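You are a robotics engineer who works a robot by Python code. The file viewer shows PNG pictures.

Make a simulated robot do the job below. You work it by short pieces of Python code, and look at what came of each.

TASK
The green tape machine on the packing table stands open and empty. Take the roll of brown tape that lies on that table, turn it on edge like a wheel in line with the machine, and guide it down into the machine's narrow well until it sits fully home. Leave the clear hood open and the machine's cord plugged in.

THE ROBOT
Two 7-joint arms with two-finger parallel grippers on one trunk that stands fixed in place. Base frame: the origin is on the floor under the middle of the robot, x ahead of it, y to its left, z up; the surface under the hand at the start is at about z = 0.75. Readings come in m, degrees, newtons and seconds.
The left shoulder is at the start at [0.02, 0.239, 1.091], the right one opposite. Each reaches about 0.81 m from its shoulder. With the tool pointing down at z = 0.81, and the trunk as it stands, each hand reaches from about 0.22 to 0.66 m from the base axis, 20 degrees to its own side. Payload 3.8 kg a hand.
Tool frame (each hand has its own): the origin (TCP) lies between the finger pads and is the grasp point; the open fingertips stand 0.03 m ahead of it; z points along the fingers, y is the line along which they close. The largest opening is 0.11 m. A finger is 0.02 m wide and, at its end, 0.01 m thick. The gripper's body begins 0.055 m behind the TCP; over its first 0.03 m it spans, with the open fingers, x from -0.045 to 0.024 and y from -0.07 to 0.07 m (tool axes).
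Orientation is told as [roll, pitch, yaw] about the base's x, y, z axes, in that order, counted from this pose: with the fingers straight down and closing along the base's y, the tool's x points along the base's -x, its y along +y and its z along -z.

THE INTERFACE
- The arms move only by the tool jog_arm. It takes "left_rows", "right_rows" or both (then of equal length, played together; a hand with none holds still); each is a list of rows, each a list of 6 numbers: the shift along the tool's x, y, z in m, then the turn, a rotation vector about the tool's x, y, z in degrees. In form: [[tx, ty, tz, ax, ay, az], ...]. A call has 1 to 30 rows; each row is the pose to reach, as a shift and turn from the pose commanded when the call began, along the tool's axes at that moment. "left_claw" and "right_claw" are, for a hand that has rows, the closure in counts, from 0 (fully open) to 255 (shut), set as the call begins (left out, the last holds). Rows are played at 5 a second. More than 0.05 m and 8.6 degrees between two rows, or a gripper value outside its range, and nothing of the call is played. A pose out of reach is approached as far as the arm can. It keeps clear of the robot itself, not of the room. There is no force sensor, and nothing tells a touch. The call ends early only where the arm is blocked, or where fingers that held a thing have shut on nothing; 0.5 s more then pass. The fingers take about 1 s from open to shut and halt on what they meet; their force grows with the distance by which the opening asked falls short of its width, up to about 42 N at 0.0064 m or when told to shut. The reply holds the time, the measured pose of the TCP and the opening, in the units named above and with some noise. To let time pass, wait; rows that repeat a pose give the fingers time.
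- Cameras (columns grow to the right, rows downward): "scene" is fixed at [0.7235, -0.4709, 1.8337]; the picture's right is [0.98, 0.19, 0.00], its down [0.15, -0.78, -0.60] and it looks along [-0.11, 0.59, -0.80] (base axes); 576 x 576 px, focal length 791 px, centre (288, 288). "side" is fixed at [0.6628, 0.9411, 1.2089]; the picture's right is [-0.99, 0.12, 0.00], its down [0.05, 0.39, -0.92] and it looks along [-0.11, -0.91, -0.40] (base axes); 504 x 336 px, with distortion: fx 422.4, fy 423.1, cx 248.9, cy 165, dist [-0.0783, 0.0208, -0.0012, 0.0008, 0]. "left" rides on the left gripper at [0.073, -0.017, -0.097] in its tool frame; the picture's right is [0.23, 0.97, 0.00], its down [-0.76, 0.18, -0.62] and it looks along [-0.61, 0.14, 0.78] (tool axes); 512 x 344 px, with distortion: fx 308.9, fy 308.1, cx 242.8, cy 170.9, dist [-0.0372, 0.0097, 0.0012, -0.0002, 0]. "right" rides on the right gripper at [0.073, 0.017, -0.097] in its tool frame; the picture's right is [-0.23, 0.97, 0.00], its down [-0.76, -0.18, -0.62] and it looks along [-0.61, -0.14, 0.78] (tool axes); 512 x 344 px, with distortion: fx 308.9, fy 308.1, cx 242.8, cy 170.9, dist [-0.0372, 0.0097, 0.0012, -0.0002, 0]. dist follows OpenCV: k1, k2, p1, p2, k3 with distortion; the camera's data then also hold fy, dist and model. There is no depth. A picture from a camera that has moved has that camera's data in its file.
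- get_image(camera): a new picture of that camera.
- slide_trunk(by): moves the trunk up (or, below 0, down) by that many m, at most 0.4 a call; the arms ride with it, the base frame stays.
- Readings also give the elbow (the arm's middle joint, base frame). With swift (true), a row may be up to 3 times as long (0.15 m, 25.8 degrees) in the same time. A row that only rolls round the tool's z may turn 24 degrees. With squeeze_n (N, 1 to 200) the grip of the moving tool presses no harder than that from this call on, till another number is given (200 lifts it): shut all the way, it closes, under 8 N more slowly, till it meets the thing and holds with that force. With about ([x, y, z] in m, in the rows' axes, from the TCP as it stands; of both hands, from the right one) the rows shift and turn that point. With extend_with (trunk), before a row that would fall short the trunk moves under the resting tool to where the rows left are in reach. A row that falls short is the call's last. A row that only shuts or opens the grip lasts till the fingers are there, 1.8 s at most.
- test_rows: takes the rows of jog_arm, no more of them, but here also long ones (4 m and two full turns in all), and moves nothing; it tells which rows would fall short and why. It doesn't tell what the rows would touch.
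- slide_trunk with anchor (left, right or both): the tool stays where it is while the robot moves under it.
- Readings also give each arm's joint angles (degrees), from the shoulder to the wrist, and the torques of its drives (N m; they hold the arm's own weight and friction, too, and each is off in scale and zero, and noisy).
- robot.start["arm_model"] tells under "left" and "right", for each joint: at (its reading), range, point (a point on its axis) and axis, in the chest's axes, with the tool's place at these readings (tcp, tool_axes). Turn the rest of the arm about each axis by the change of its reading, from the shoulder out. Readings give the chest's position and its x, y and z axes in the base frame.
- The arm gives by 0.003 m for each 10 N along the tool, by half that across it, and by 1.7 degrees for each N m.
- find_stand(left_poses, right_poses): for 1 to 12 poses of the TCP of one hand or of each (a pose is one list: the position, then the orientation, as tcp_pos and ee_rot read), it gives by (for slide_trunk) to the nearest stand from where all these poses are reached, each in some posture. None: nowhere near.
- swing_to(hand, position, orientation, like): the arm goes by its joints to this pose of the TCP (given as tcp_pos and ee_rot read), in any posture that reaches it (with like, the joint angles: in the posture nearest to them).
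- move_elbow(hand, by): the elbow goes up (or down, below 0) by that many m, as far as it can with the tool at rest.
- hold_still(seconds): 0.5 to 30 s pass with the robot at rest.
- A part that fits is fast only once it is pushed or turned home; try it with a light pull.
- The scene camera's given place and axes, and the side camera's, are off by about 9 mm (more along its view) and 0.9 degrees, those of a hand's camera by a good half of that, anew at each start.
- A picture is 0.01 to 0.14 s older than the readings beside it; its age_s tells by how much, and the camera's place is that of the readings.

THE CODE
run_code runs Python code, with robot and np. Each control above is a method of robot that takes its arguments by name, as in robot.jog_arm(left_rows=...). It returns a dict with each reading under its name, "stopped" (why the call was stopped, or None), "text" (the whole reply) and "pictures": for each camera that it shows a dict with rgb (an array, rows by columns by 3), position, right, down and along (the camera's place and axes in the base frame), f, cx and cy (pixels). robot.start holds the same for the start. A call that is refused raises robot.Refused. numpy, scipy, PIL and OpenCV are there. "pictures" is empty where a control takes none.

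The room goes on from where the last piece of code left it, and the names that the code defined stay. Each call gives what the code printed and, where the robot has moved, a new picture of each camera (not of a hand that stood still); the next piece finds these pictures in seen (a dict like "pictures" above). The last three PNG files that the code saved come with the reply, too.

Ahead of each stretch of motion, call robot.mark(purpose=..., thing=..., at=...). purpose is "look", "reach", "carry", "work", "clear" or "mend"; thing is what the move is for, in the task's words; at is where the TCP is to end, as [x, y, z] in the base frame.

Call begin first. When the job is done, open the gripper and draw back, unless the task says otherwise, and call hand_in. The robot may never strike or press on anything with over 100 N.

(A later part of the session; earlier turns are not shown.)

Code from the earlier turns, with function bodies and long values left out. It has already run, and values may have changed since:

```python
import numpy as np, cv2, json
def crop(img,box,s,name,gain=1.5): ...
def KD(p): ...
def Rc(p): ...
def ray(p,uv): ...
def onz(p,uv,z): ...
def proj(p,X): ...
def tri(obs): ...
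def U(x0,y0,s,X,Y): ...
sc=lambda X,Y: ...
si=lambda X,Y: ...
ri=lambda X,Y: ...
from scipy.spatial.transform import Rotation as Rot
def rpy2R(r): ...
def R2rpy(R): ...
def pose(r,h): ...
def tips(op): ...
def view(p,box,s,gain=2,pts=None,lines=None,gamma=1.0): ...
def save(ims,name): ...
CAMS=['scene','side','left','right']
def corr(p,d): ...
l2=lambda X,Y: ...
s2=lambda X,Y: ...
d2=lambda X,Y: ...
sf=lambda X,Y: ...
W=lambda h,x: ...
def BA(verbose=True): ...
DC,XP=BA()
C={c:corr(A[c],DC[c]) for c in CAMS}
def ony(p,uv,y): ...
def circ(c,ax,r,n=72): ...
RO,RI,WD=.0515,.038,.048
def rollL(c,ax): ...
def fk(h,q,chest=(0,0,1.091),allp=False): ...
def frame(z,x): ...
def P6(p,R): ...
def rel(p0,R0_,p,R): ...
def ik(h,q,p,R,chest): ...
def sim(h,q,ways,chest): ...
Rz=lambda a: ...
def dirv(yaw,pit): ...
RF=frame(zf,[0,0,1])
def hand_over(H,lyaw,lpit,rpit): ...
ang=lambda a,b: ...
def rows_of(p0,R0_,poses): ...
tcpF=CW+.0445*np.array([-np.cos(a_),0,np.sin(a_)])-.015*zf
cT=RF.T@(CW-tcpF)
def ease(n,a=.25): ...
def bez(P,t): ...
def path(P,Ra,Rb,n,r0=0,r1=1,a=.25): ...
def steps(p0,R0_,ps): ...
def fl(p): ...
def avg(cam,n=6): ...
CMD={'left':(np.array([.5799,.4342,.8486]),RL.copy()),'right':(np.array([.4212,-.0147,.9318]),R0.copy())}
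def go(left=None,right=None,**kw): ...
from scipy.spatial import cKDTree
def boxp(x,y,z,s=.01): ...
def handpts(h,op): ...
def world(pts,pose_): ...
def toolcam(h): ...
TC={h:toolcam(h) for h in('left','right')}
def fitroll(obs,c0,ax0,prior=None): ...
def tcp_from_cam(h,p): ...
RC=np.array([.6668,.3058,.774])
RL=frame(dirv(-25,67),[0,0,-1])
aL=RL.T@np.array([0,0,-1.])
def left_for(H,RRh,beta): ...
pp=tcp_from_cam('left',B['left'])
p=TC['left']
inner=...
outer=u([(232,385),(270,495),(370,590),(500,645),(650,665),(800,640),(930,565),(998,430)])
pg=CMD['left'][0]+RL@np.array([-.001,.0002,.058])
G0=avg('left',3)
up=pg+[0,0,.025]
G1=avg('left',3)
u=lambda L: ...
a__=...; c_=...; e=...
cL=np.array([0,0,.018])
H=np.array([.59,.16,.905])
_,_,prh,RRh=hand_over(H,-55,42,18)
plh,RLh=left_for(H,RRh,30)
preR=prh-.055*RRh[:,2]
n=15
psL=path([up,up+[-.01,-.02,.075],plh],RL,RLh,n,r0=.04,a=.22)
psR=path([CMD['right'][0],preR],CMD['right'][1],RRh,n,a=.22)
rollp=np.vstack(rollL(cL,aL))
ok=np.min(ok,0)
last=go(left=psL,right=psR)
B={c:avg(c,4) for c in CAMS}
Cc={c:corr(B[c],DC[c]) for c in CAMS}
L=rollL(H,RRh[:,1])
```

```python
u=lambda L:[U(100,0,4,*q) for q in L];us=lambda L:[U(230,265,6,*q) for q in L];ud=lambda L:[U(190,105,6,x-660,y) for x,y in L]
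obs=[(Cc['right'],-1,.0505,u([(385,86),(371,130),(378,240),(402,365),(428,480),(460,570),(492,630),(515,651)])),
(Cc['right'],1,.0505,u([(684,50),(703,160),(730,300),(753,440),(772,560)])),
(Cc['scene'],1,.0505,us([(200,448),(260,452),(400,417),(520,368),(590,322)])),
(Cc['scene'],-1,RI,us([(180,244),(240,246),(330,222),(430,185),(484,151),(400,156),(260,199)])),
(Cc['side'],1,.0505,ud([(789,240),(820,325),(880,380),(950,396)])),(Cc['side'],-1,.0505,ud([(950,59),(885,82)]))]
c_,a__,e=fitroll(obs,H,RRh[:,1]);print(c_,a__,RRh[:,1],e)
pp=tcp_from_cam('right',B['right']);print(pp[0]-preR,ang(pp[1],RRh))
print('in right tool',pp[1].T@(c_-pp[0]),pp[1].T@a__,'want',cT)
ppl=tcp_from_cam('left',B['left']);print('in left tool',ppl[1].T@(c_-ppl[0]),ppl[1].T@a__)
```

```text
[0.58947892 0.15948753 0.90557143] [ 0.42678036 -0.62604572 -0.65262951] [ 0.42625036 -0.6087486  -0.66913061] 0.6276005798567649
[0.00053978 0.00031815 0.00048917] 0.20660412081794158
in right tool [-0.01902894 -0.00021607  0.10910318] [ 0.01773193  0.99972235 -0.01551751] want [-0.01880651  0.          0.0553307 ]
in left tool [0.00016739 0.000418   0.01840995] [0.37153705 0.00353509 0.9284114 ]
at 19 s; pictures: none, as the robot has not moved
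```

```python
am=RRh@(pp[1].T@a__);cm=preR+RRh@(pp[1].T@(c_-pp[0]))
RR2=Rot.from_rotvec(.7*np.cross(RRh[:,1],am)).as_matrix()@RRh
pr2=cm-RR2@cT
robot.mark(purpose='reach',thing='roll of brown tape',at=fl(pr2))
last=go(right=path([preR,pr2],RRh,RR2,4))
last=go(right=[CMD['right']],right_claw=255,squeeze_n=200);print(last['text'])
B={c:avg(c,4) for c in CAMS};Cc={c:corr(B[c],DC[c]) for c in CAMS}
q=dict(TC['right']);q['rgb']=B['right']['rgb']
save([view(q,(0,0,512,260),2,2,lines=rollL(cT,[0,1,0])),view(Cc['scene'],(220,265,340,375),5,2)],'a.png')
```

```text
right max step (np.float64(0.0168), np.float64(0.3))
right err mm [1.  0.1 1. ] deg 0.29 open 0.073
right max step (np.float64(0.0), np.float64(0.0))
right err mm [-0.2  0.5  1.3] deg 0.35 open 0.0475
t: 21.3
left_tcp_pos: [0.5845, 0.1733, 0.9117]
left_ee_rot: [48.6, -55.0, -123.3]
left_opening: 0.1018
left_joint angles: [74.9, 45.5, -57.2, 80.1, 120.2, -57.1, -74.0]
left_joint torques: [20.7, 1.34, 8.51, 1.17, 1.22, 0.77, 0.04]
left_elbow: [0.2602, 0.4505, 0.8892]
right_tcp_pos: [0.5691, 0.1139, 0.937]
right_ee_rot: [-64.7, 43.1, 159.3]
right_opening: 0.0475
right_joint angles: [94.4, 16.1, -86.2, 87.7, -126.5, 30.9, 86.9]
right_joint torques: [17.22, 0.53, 7.67, -1.14, -0.53, -0.58, -0.02]
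right_elbow: [0.3339, -0.3003, 0.9672]
right joints allow a turn about the tool's z of: [140.0, -330.0]
trunk travel left (down, up): [-0.038, 0.532]
chest position: [-0.0001, 0.0012, 0.9419]
chest axes: [[1.0, 0.0, -0.0001], [0.0, 1.0, 0.0], [0.0001, 0.0, 1.0]]
at 21 s; pictures: scene, right, side, a.png
```

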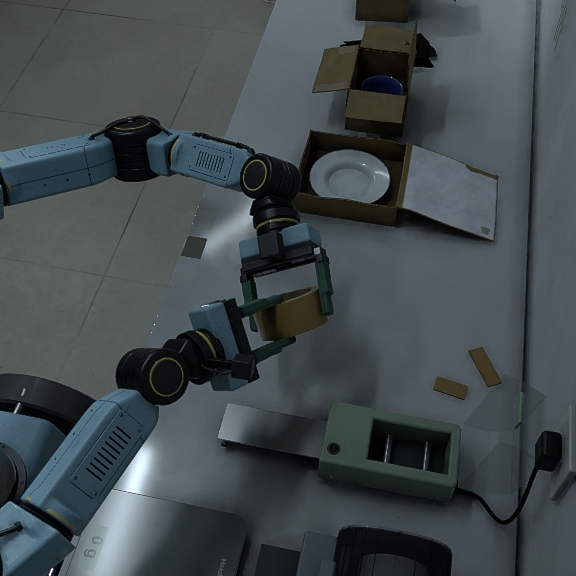

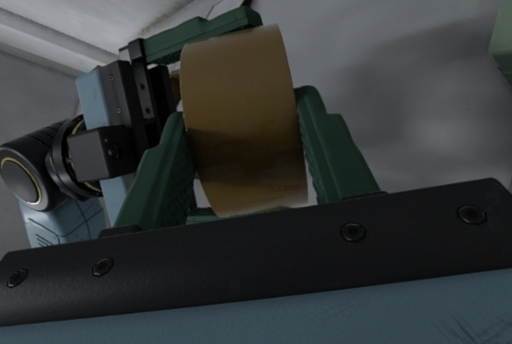

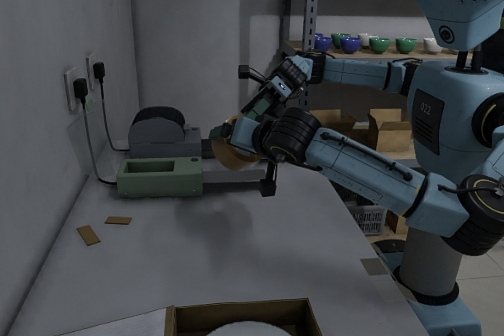

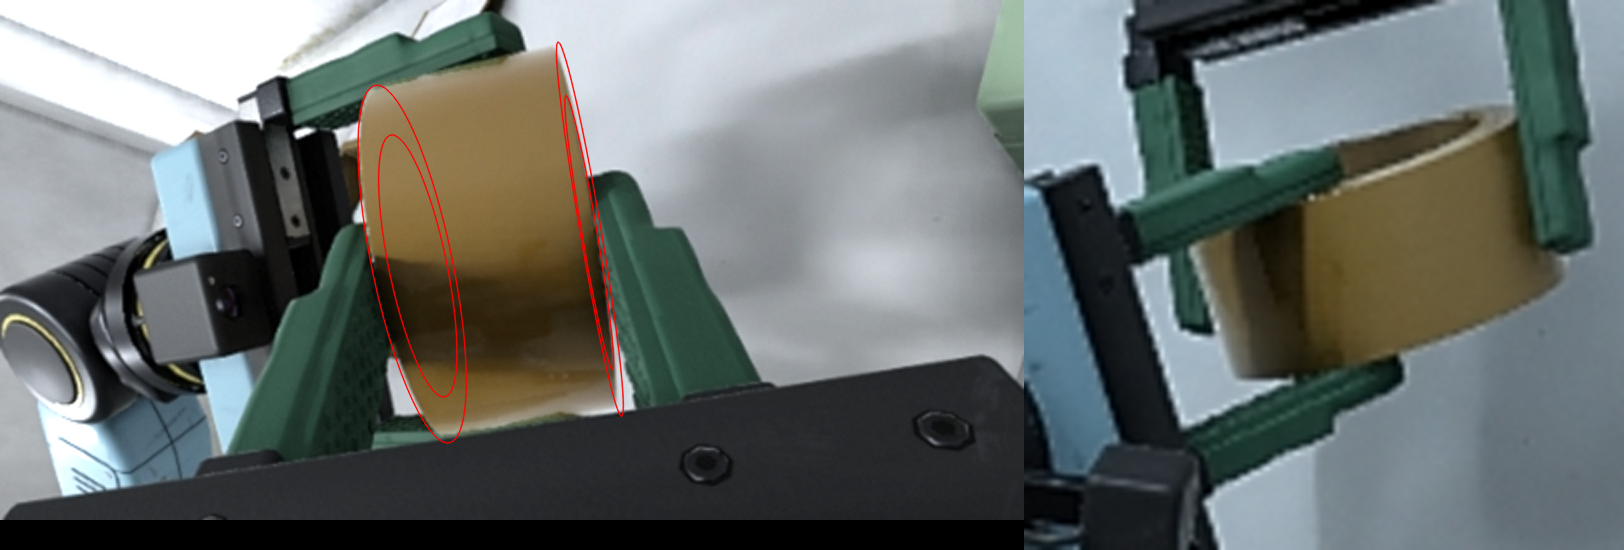

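```python
G0=B['right']
back=plh-.11*RLh[:,2]+[-.01,0,.01]
robot.mark(purpose='clear',thing='roll of brown tape',at=fl(back))
last=go(left=[CMD['left']],left_claw=0)
assert last['left_opening']>.108 and .045<last['right_opening']<.05
last=go(left=path([plh,plh-.06*RLh[:,2],plh-.09*RLh[:,2],back],RLh,RLh,6));print(last['right_opening'])
G1=avg('right',3)
ims=[]
for G in(G0,G1):
    q=dict(TC['right']);q['rgb']=G['rgb'];ims.append(view(q,(120,0,400,240),2.5,2,lines=rollL(cT,[0,1,0])))
save(ims,'a.png')
```

```text
left max step (np.float64(0.0), np.float64(0.0))
left err mm [ 0.5 -2.3  0.3] deg 0.15 open 0.1098
left max step (np.float64(0.0306), np.float64(0.0))
left err mm [-0.7  0.3 -0.2] deg 0.16 open 0.1098
0.0475
at 24 s; pictures: scene, left, side, a.png
```

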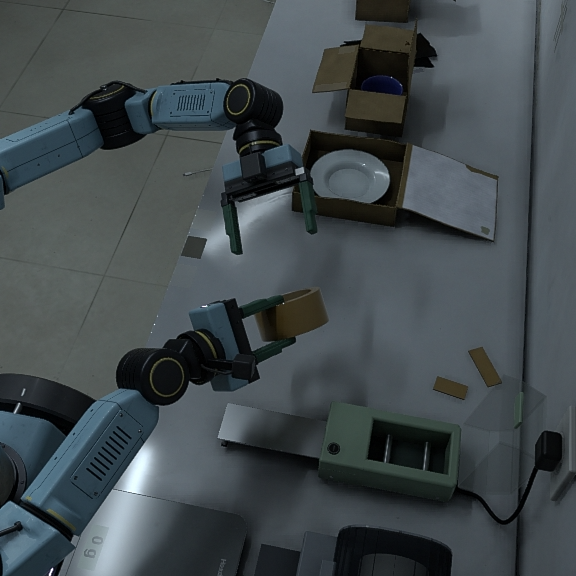

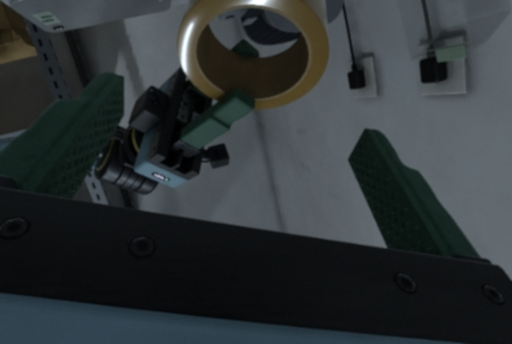

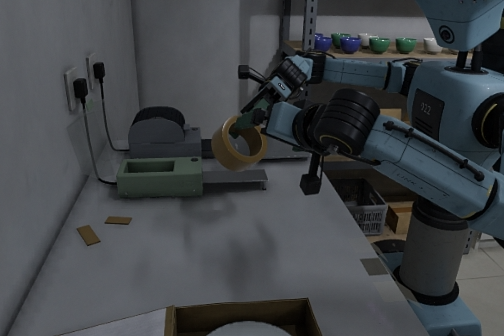

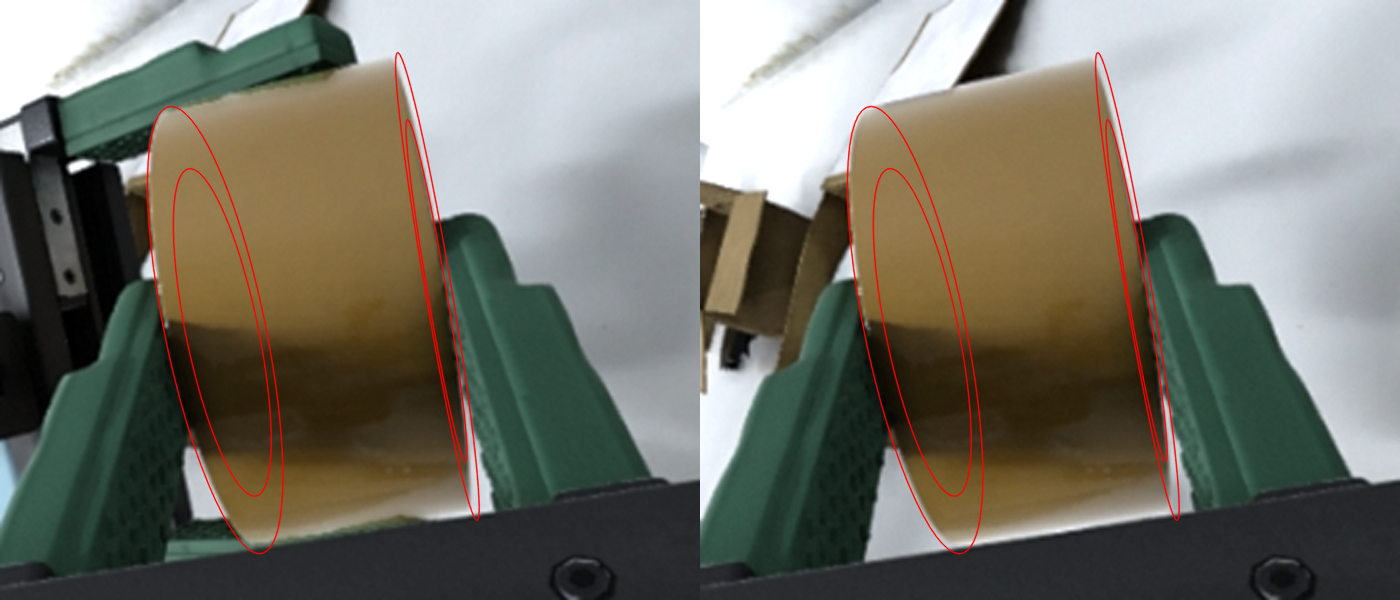

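```python
hov=tcpF+[0,0,.06]
ps=path([CMD['right'][0],np.array([.66,.06,.95]),hov+[-.005,0,.04],hov],RR2,RF,13,r1=.85)
rollp=np.vstack(rollL(cT,[0,1,0]))
for b in ps:
    ro=world(rollp,b);Rp=world(handpts('right',.048),b);print(b[0].round(3),ro[:,2].min().round(3),ro[:,0].max().round(3),Rp[:,2].min().round(3),np.linalg.norm(b[0]-.19*b[1][:,2]-[.02,-.2388,.942]).round(3))
robot.mark(purpose='carry',thing='roll of brown tape',at=fl(hov))
last=go(right=ps);print(last['text'])
B={c:avg(c,5) for c in CAMS};Cc={c:corr(B[c],DC[c]) for c in CAMS}
pp=tcp_from_cam('right',B['right']);print(pp[0]-hov,ang(pp[1],RF))
well=[np.array([XP[k] for k in('wFL','wBL','wBR','wFR','wFL')])]
L=rollL(pp[0]+pp[1]@cT,pp[1][:,1])+well
save([view(Cc['right'],(100,0,420,240),2.6,2,lines=L),view(Cc['right'],(100,0,420,240),2.6,2)],'a.png')
save([view(Cc['scene'],(345,370,475,500),6,2,lines=L),view(Cc['scene'],(345,370,475,500),6,2)],'b.png')
save([view(Cc['side'],(105,100,210,205),7,2,lines=L),view(Cc['side'],(105,100,210,205),7,2)],'c.png')
```

```text
[0.576 0.11  0.937] 0.851 0.653 0.878 0.492
[0.59  0.101 0.939] 0.851 0.67 0.883 0.499
[0.612 0.09  0.941] 0.851 0.695 0.889 0.511
[0.635 0.078 0.943] 0.85 0.722 0.896 0.526
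[0.657 0.068 0.944] 0.85 0.747 0.901 0.54
[0.677 0.06  0.943] 0.848 0.769 0.904 0.554
[0.695 0.053 0.941] 0.847 0.789 0.906 0.567
[0.71  0.047 0.937] 0.844 0.805 0.906 0.58
[0.722 0.043 0.931] 0.841 0.818 0.904 0.592
[0.731 0.04  0.924] 0.836 0.828 0.9 0.602
[0.736 0.039 0.916] 0.829 0.833 0.893 0.607
[0.738 0.039 0.91 ] 0.823 0.835 0.887 0.608
[0.739 0.039 0.908] 0.82 0.835 0.884 0.608
right max step (np.float64(0.0263), np.float64(6.19))
right err mm [0.4 1.2 1.9] deg 0.25 open 0.0475
t: 26.6
left_tcp_pos: [0.5375, 0.2707, 0.9631]
left_ee_rot: [48.4, -55.0, -123.1]
left_opening: 0.1098
left_joint angles: [76.4, 58.0, -51.6, 82.9, 127.9, -67.4, -75.4]
left_joint torques: [15.71, 0.93, 6.85, 0.76, 0.89, 0.54, 0.06]
left_elbow: [0.2091, 0.5013, 0.9121]
right_tcp_pos: [0.7391, 0.0399, 0.9095]
right_ee_rot: [-0.6, 70.0, 179.3]
right_opening: 0.0475
right_joint angles: [97.8, -11.3, -103.6, 34.3, -137.4, 46.9, 73.5]
right_joint torques: [21.13, 1.16, 3.78, -2.56, -1.16, -0.37, 0.01]
right_elbow: [0.3302, -0.1497, 0.9804]
right joints allow a turn about the tool's z of: [110.0, -250.0]
trunk travel left (down, up): [-0.038, 0.532]
chest position: [0.0, 0.0013, 0.9415]
chest axes: [[1.0, 0.0, -0.0002], [0.0, 1.0, -0.0001], [0.0002, 0.0001, 1.0]]
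[0.00093254 0.00114753 0.00077375] 0.2403548068294876
at 27 s; pictures: scene, right, side, a.png, b.png, c.png
```

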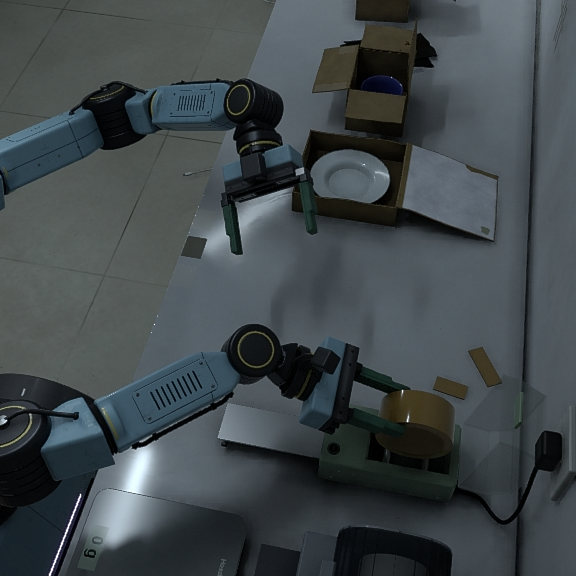

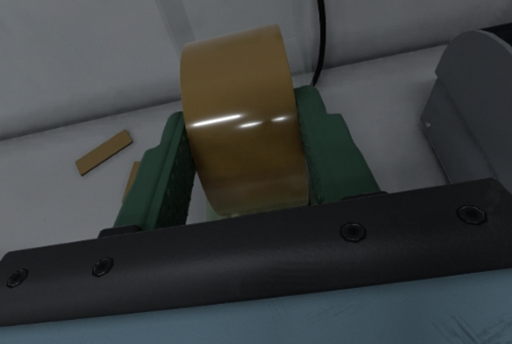

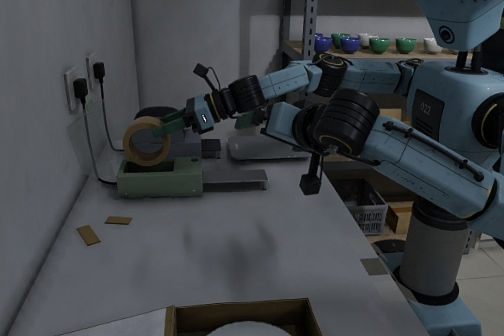

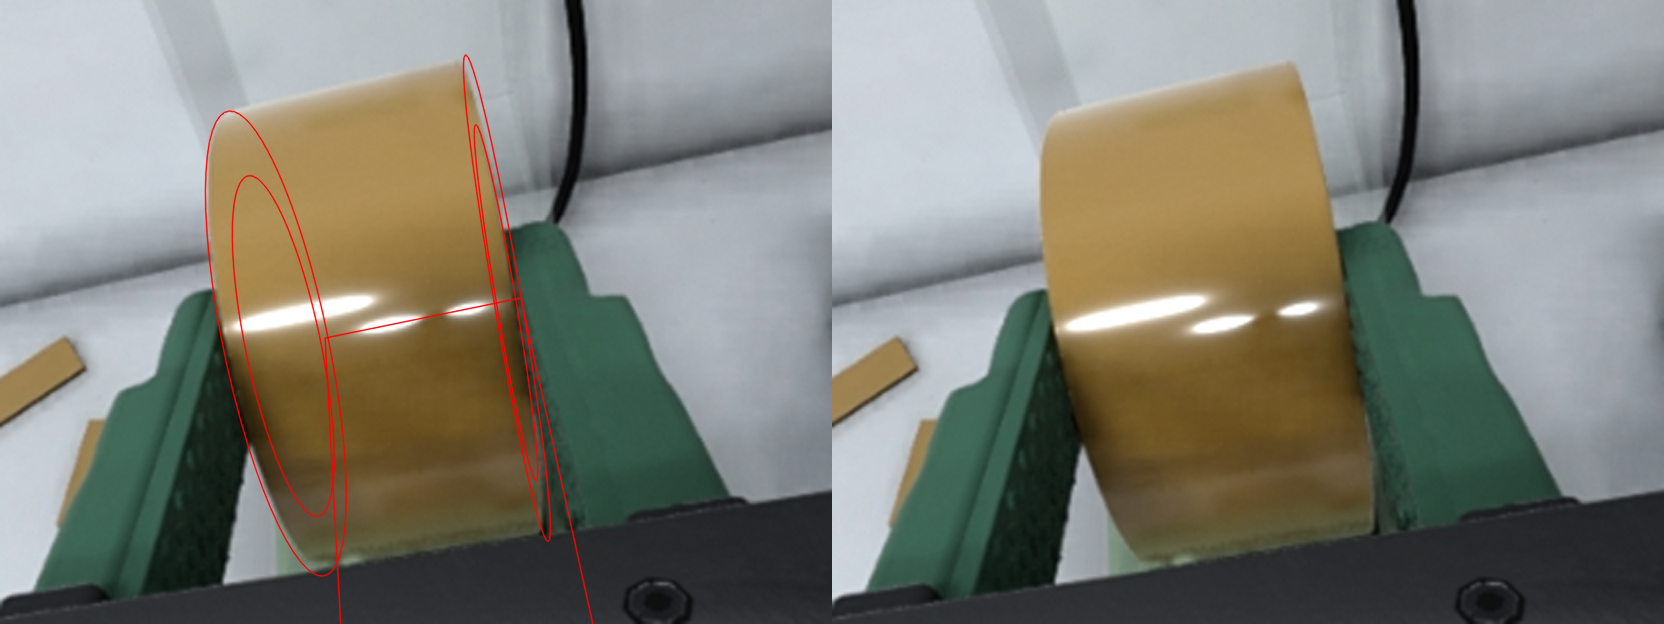

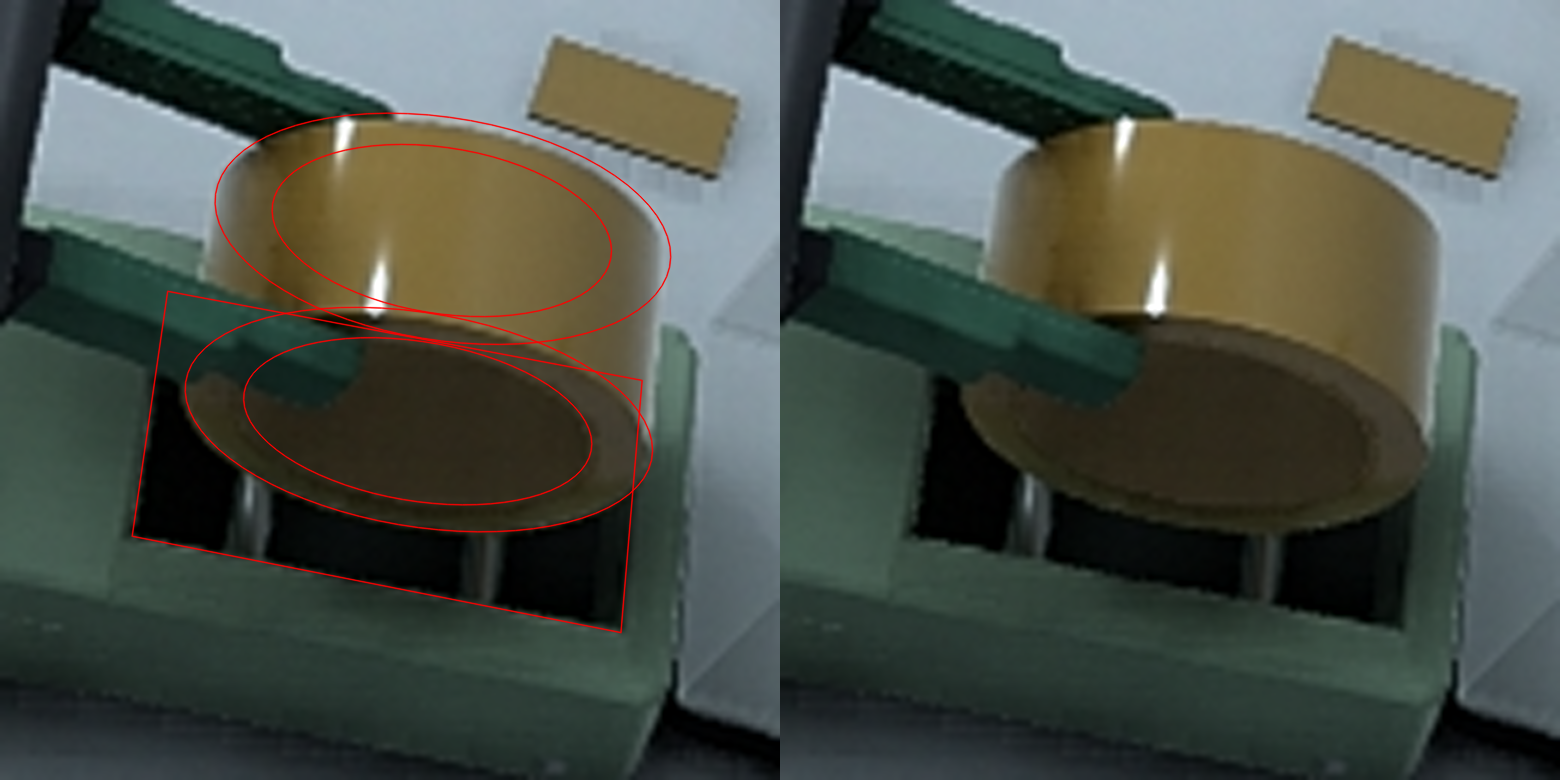

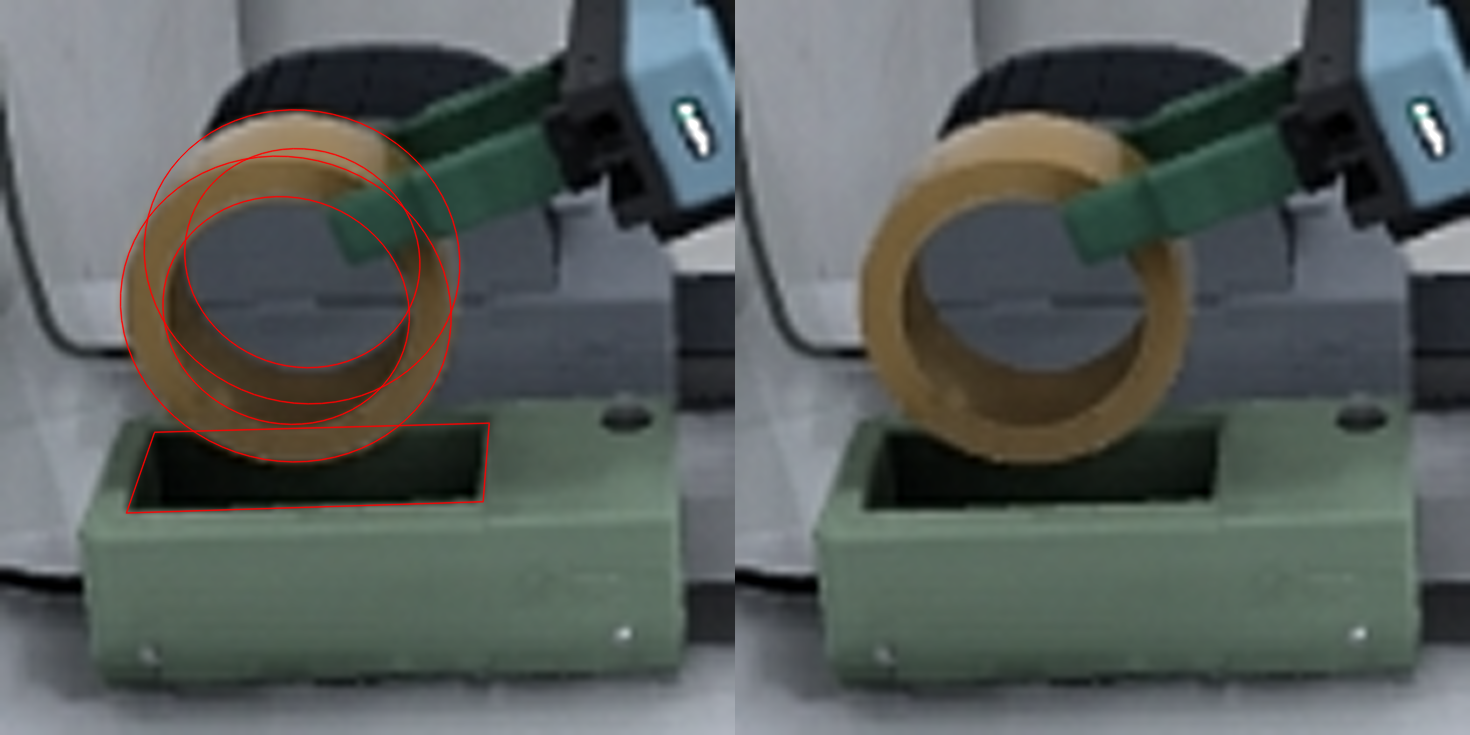

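```python
tq0=np.array(last['right_joint torques'])
low=tcpF+[-.0003,-.0003,.005]
robot.mark(purpose='carry',thing='roll of brown tape',at=fl(low))
last=go(right=[(hov+(low-hov)*t,RF) for t in(.1,.28,.48,.66,.81,.92,.98,1)]);print(last['text'])
def look():
    global B,Cc,pp
    B={c:avg(c,5) for c in CAMS};Cc={c:corr(B[c],DC[c]) for c in CAMS}
    pp=tcp_from_cam('right',B['right']);print('tcp-cmd',pp[0]-CMD['right'][0],Rot.from_matrix(pp[1]@RF.T).as_rotvec(degrees=True),'centre',pp[0]+pp[1]@cT)
    L=rollL(pp[0]+pp[1]@cT,pp[1][:,1])+well
    save([view(Cc['right'],(100,0,420,240),2.6,2,lines=L),view(Cc['right'],(100,0,420,240),2.6,2)],'a.png')
    save([view(Cc['scene'],(345,370,475,500),6,2,lines=L),view(Cc['scene'],(345,370,475,500),6,2)],'b.png')
    save([view(Cc['side'],(105,100,225,205),7,2,lines=L),view(Cc['side'],(105,100,225,205),7,2)],'c.png')
look()
```

```text
right max step (np.float64(0.011), np.float64(0.0))
right err mm [-0.2  1.6  1.1] deg 0.26 open 0.0475
t: 28.6
left_tcp_pos: [0.5375, 0.2706, 0.9632]
left_ee_rot: [48.4, -55.0, -123.1]
left_opening: 0.1098
left_joint angles: [76.4, 58.0, -51.6, 82.9, 127.9, -67.4, -75.4]
left_joint torques: [16.09, 1.64, 6.72, 0.73, 0.9, 0.56, -0.03]
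left_elbow: [0.2091, 0.5013, 0.9121]
right_tcp_pos: [0.7382, 0.04, 0.8537]
right_ee_rot: [-0.7, 69.9, 179.3]
right_opening: 0.0475
right_joint angles: [93.2, -10.5, -106.4, 36.6, -143.7, 46.0, 81.1]
right_joint torques: [21.14, -0.02, 3.68, -2.99, -1.21, -0.4, 0.03]
right_elbow: [0.3332, -0.1501, 0.9501]
right joints allow a turn about the tool's z of: [100.0, -260.0]
trunk travel left (down, up): [-0.038, 0.532]
chest position: [-0.0001, 0.0012, 0.9415]
chest axes: [[1.0, 0.0, -0.0002], [0.0, 1.0, 0.0], [0.0002, 0.0, 1.0]]
tcp-cmd [0.00014949 0.00070322 0.00041095] [ 0.29091436  0.07808763 -0.09651043] centre [0.78409966 0.03921249 0.81634916]
at 29 s; pictures: scene, right, side, a.png, b.png, c.png
```

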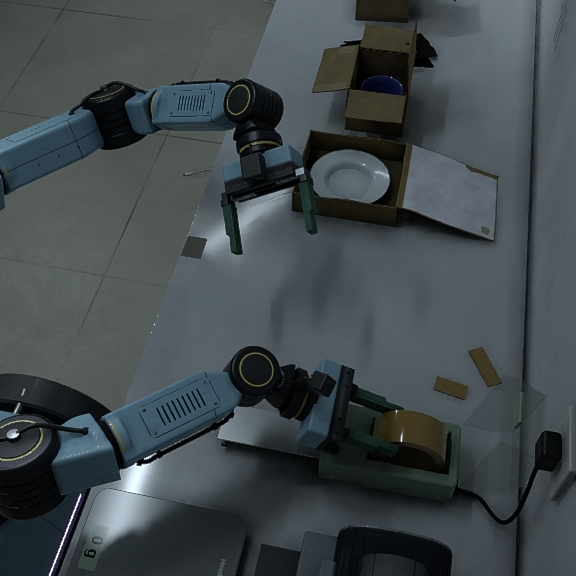

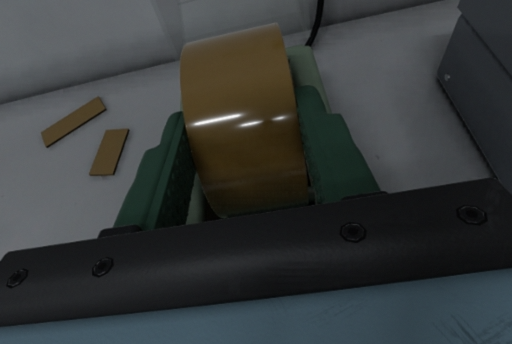

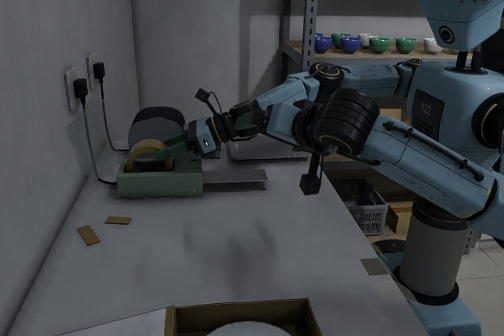

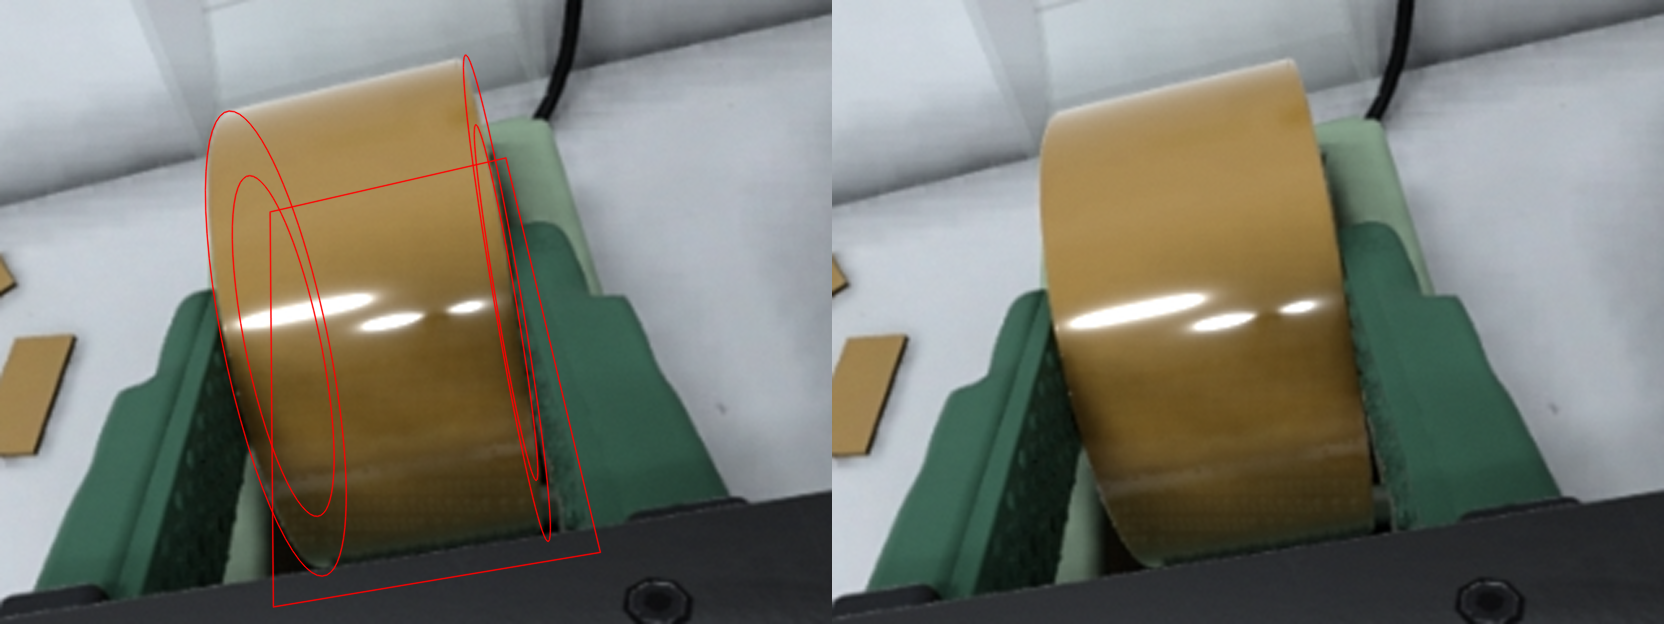

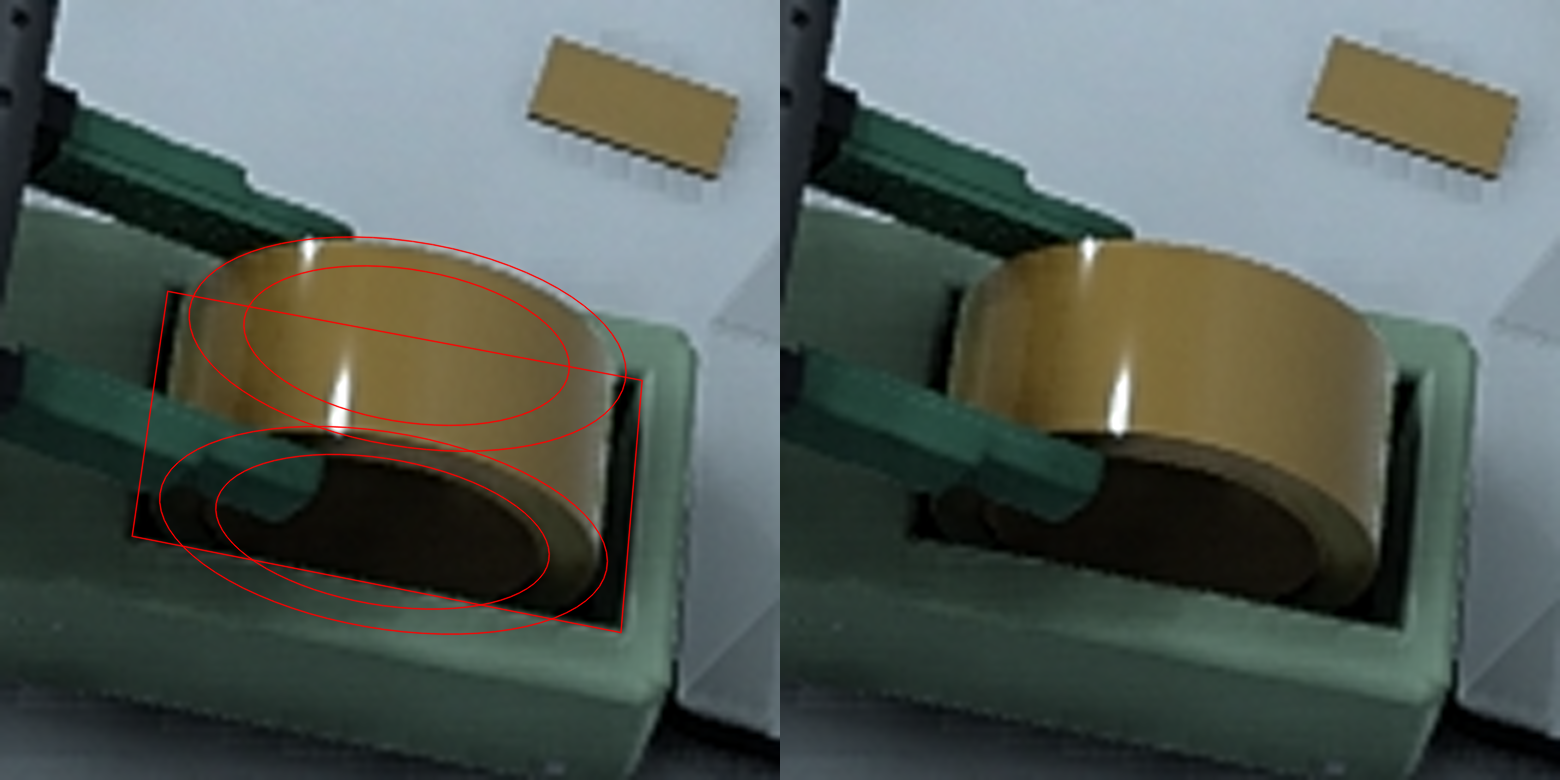

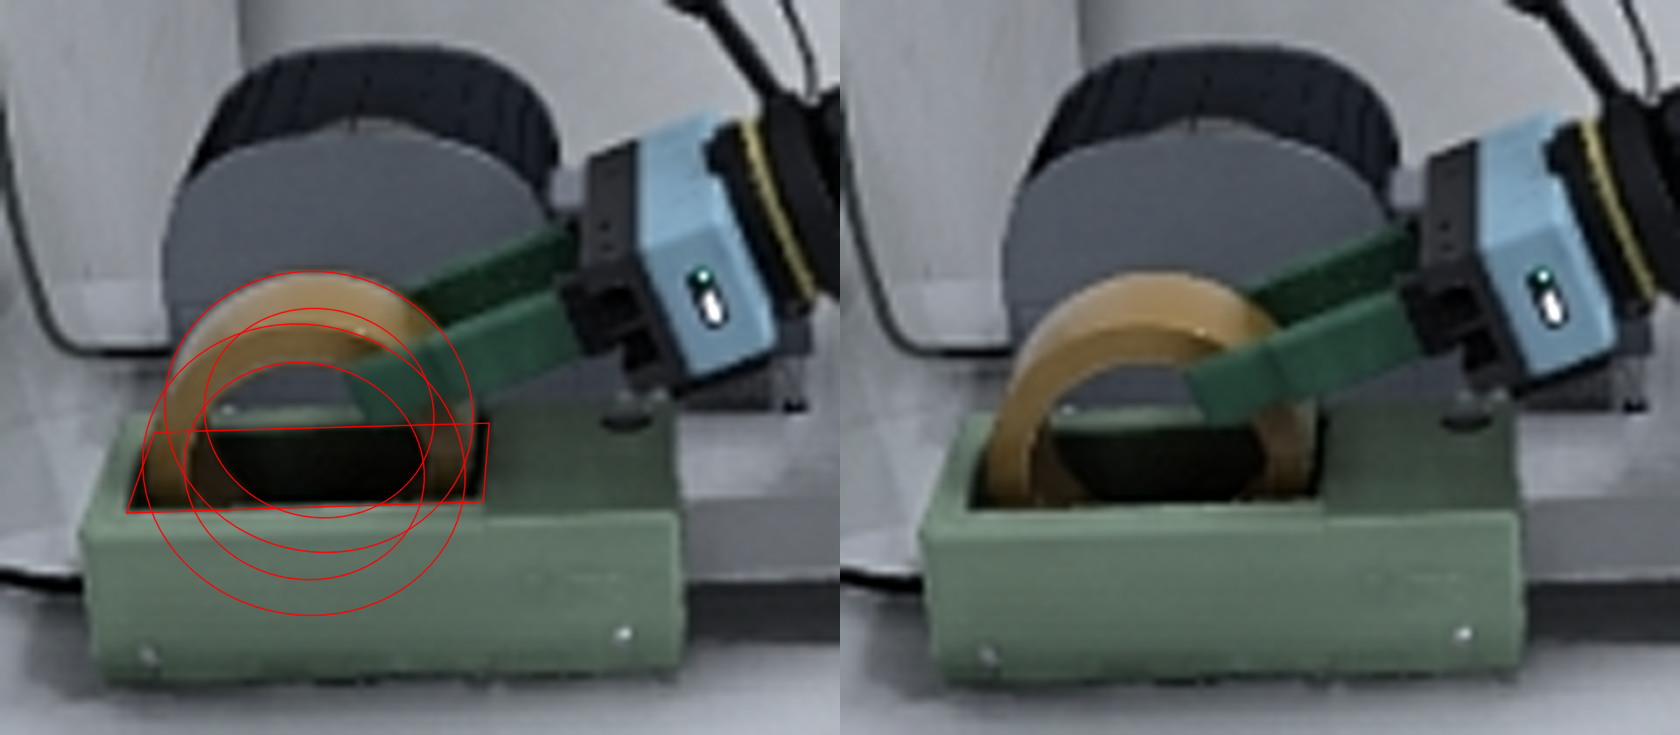

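```python
low2=low+[.0007,0,-.006]
robot.mark(purpose='carry',thing='roll of brown tape',at=fl(low2))
last=go(right=[(low+(low2-low)*t,RF) for t in(.5,1)]);print(last['right_joint torques'],tq0)
look()
```

```text
right max step (np.float64(0.003), np.float64(0.0))
right err mm [0.6 0.8 4.9] deg 0.71 open 0.0475
[16.04, 1.02, 3.13, -1.45, 0.16, 0.13, 0.17] [ 2.113e+01  1.160e+00  3.780e+00 -2.560e+00 -1.160e+00 -3.700e-01
  1.000e-02]
tcp-cmd [-0.00018265  0.00108985  0.00553025] [-0.06041581 -0.54260266 -0.0030612 ] centre [0.78486188 0.03944904 0.81596339]
at 29 s; pictures: scene, side, a.png, b.png, c.png
```

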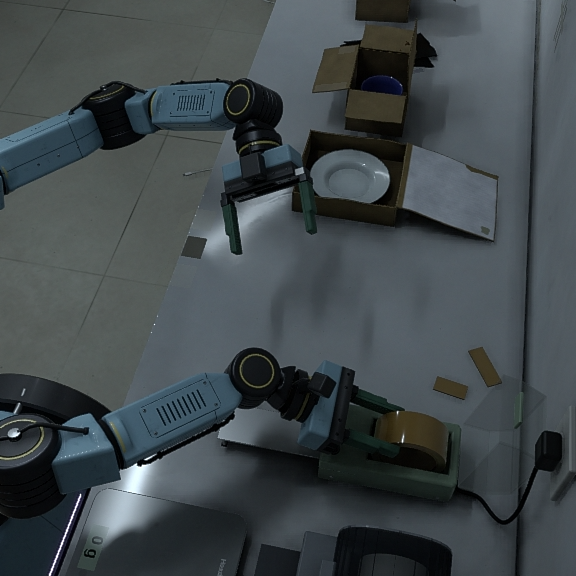

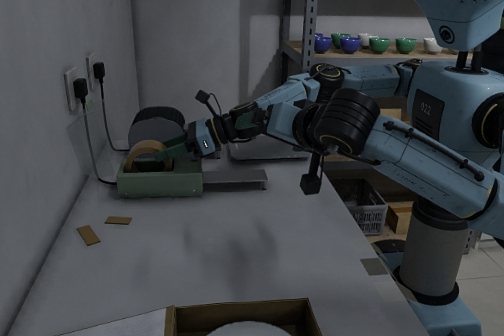

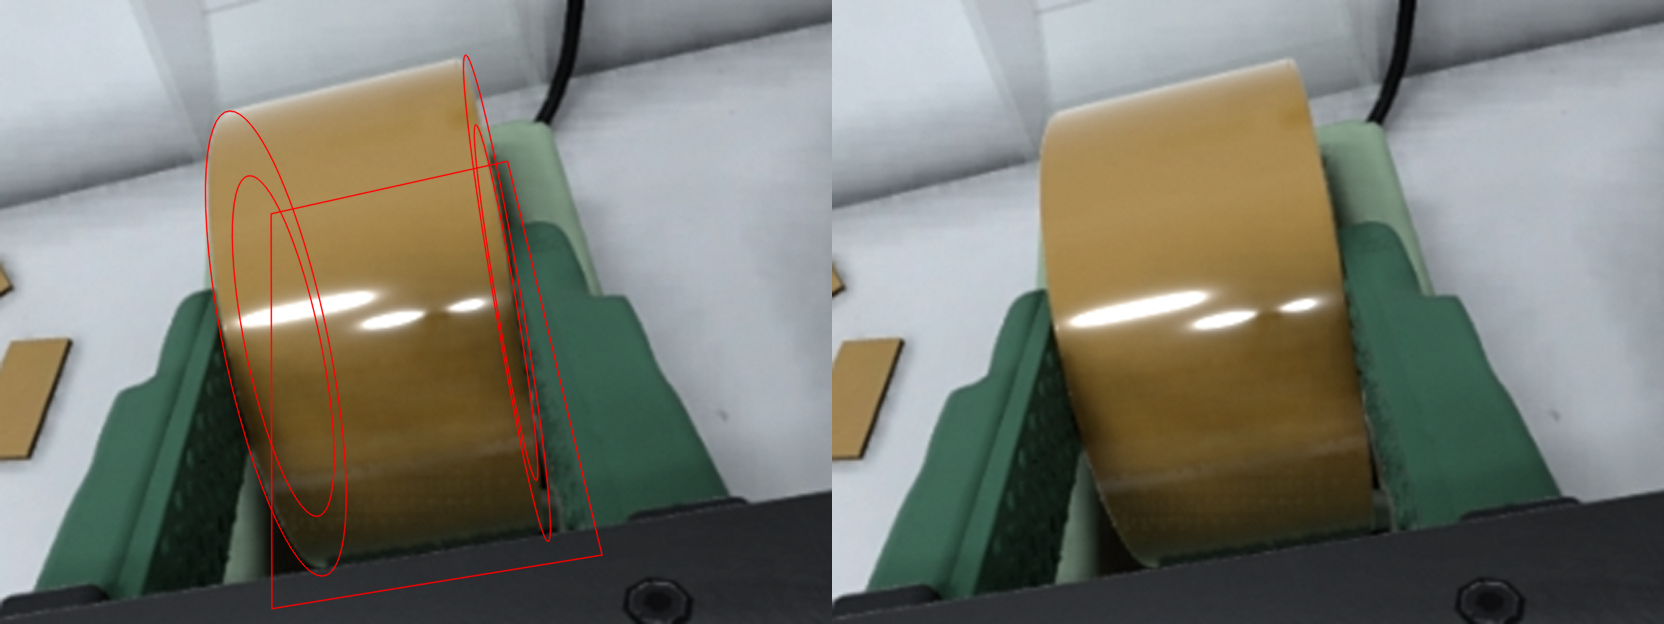

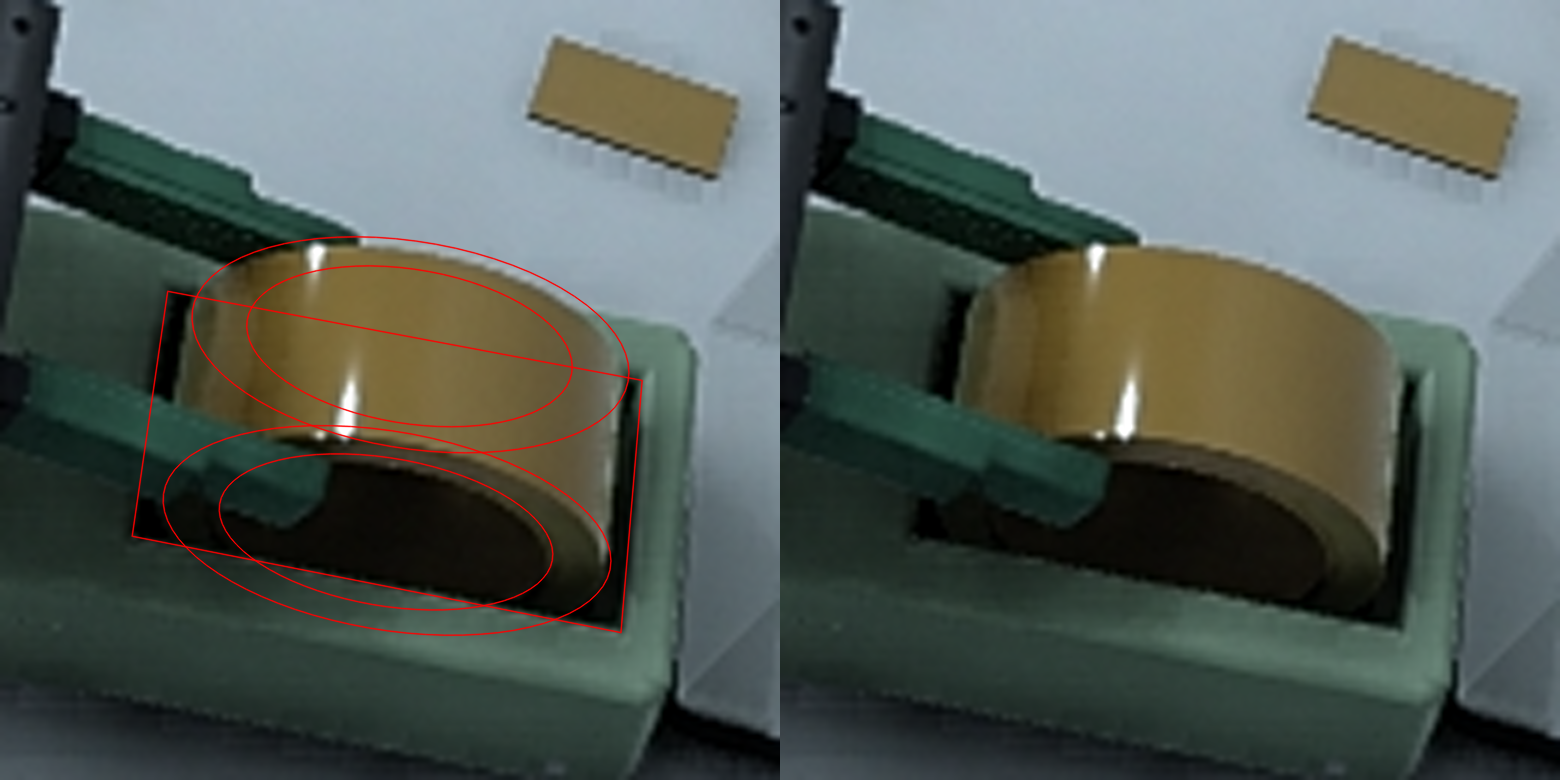

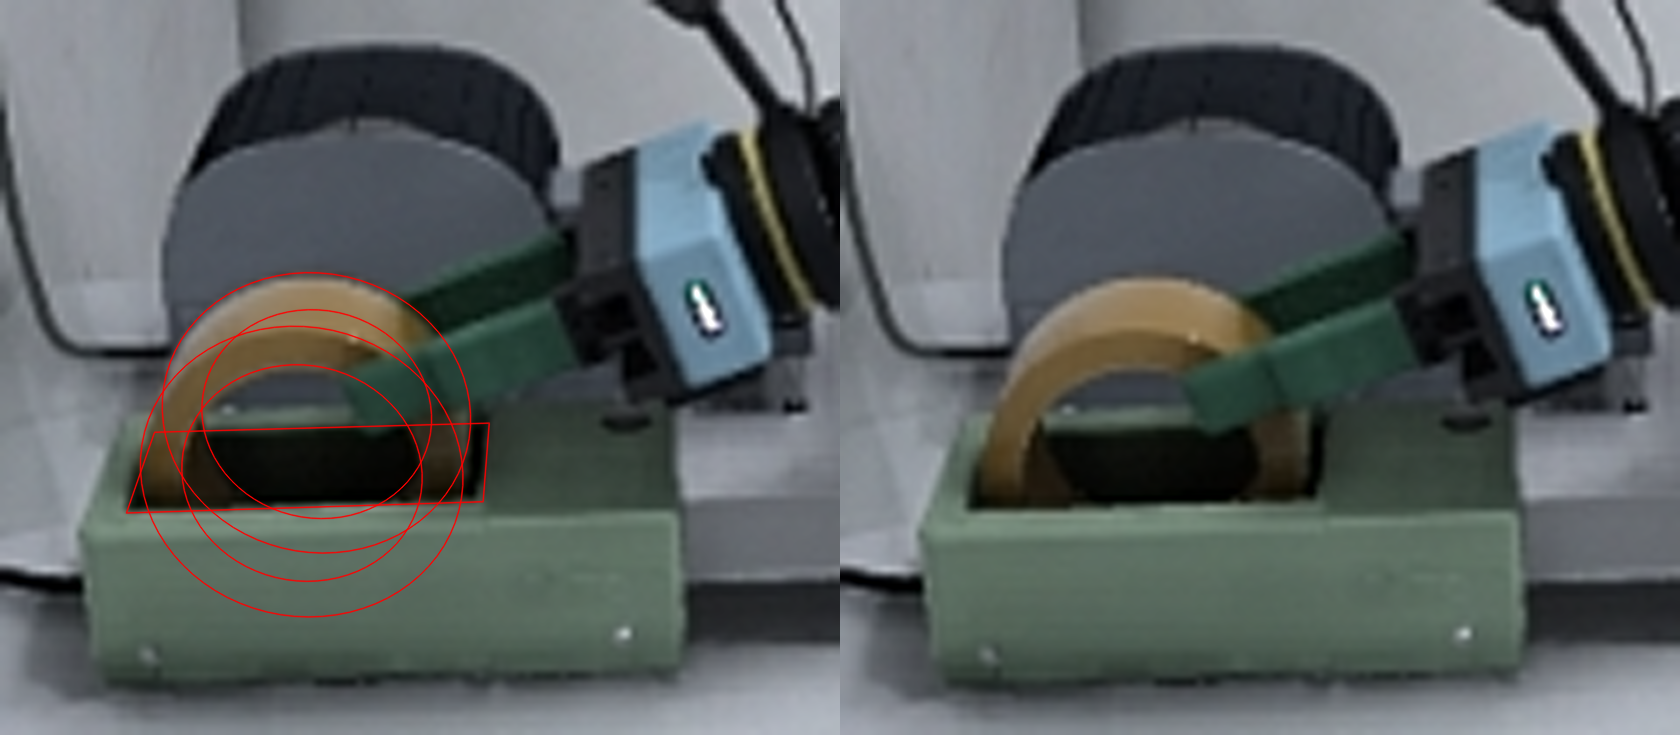

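```python
a0=low2+[0,0,.004];out=a0+[-.11,0,.09]
robot.mark(purpose='clear',thing='roll of brown tape',at=fl(out))
last=go(right=[(a0,RF)],right_claw=70)
assert last['right_opening']>.06
last=go(right=path([a0,a0+[-.04,0,.035],out],RF,RF,7),right_claw=0);print(last['text'])
B={c:avg(c,5) for c in CAMS};Cc={c:corr(B[c],DC[c]) for c in CAMS}
L=rollL([.7843,.0387,.814],[0,1,0])+well
save([view(Cc['right'],(100,0,420,240),2.6,2,lines=L),view(Cc['right'],(100,0,420,240),2.6,2)],'a.png')
save([view(Cc['scene'],(345,370,475,500),6,2,lines=L),view(Cc['side'],(105,100,225,205),7,2,lines=L)],'b.png')
save([view(C['scene'],(290,340,576,560),3,2),view(Cc['scene'],(290,340,576,560),3,2)],'c.png')
```

```text
right max step (np.float64(0.004), np.float64(0.0))
right err mm [0.7 0.8 0.9] deg 0.26 open 0.0797
right max step (np.float64(0.0281), np.float64(0.0))
right err mm [0.1 1.4 1.7] deg 0.29 open 0.1096
t: 31.8
left_tcp_pos: [0.5371, 0.2706, 0.9634]
left_ee_rot: [48.5, -55.0, -123.3]
left_opening: 0.1098
left_joint angles: [76.2, 58.1, -51.6, 83.1, 127.9, -67.3, -75.6]
left_joint torques: [16.68, 1.48, 6.37, 1.04, 0.79, 0.58, 0.04]
left_elbow: [0.2081, 0.4987, 0.9151]
right_tcp_pos: [0.6292, 0.0398, 0.9423]
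right_ee_rot: [-0.8, 70.1, 179.2]
right_opening: 0.1096
right_joint angles: [108.2, 4.0, -103.4, 78.9, -141.3, 69.8, 91.5]
right_joint torques: [18.52, 2.29, 6.99, -2.77, -0.96, 0.09, -0.05]
right_elbow: [0.3319, -0.236, 1.0356]
right joints allow a turn about the tool's z of: [100.0, -290.0]
trunk travel left (down, up): [-0.038, 0.532]
chest position: [0.0004, 0.0008, 0.9424]
chest axes: [[1.0, 0.0, 0.0], [0.0, 1.0, 0.0001], [0.0, -0.0001, 1.0]]
at 32 s; pictures: scene, right, side, a.png, b.png, c.png
```

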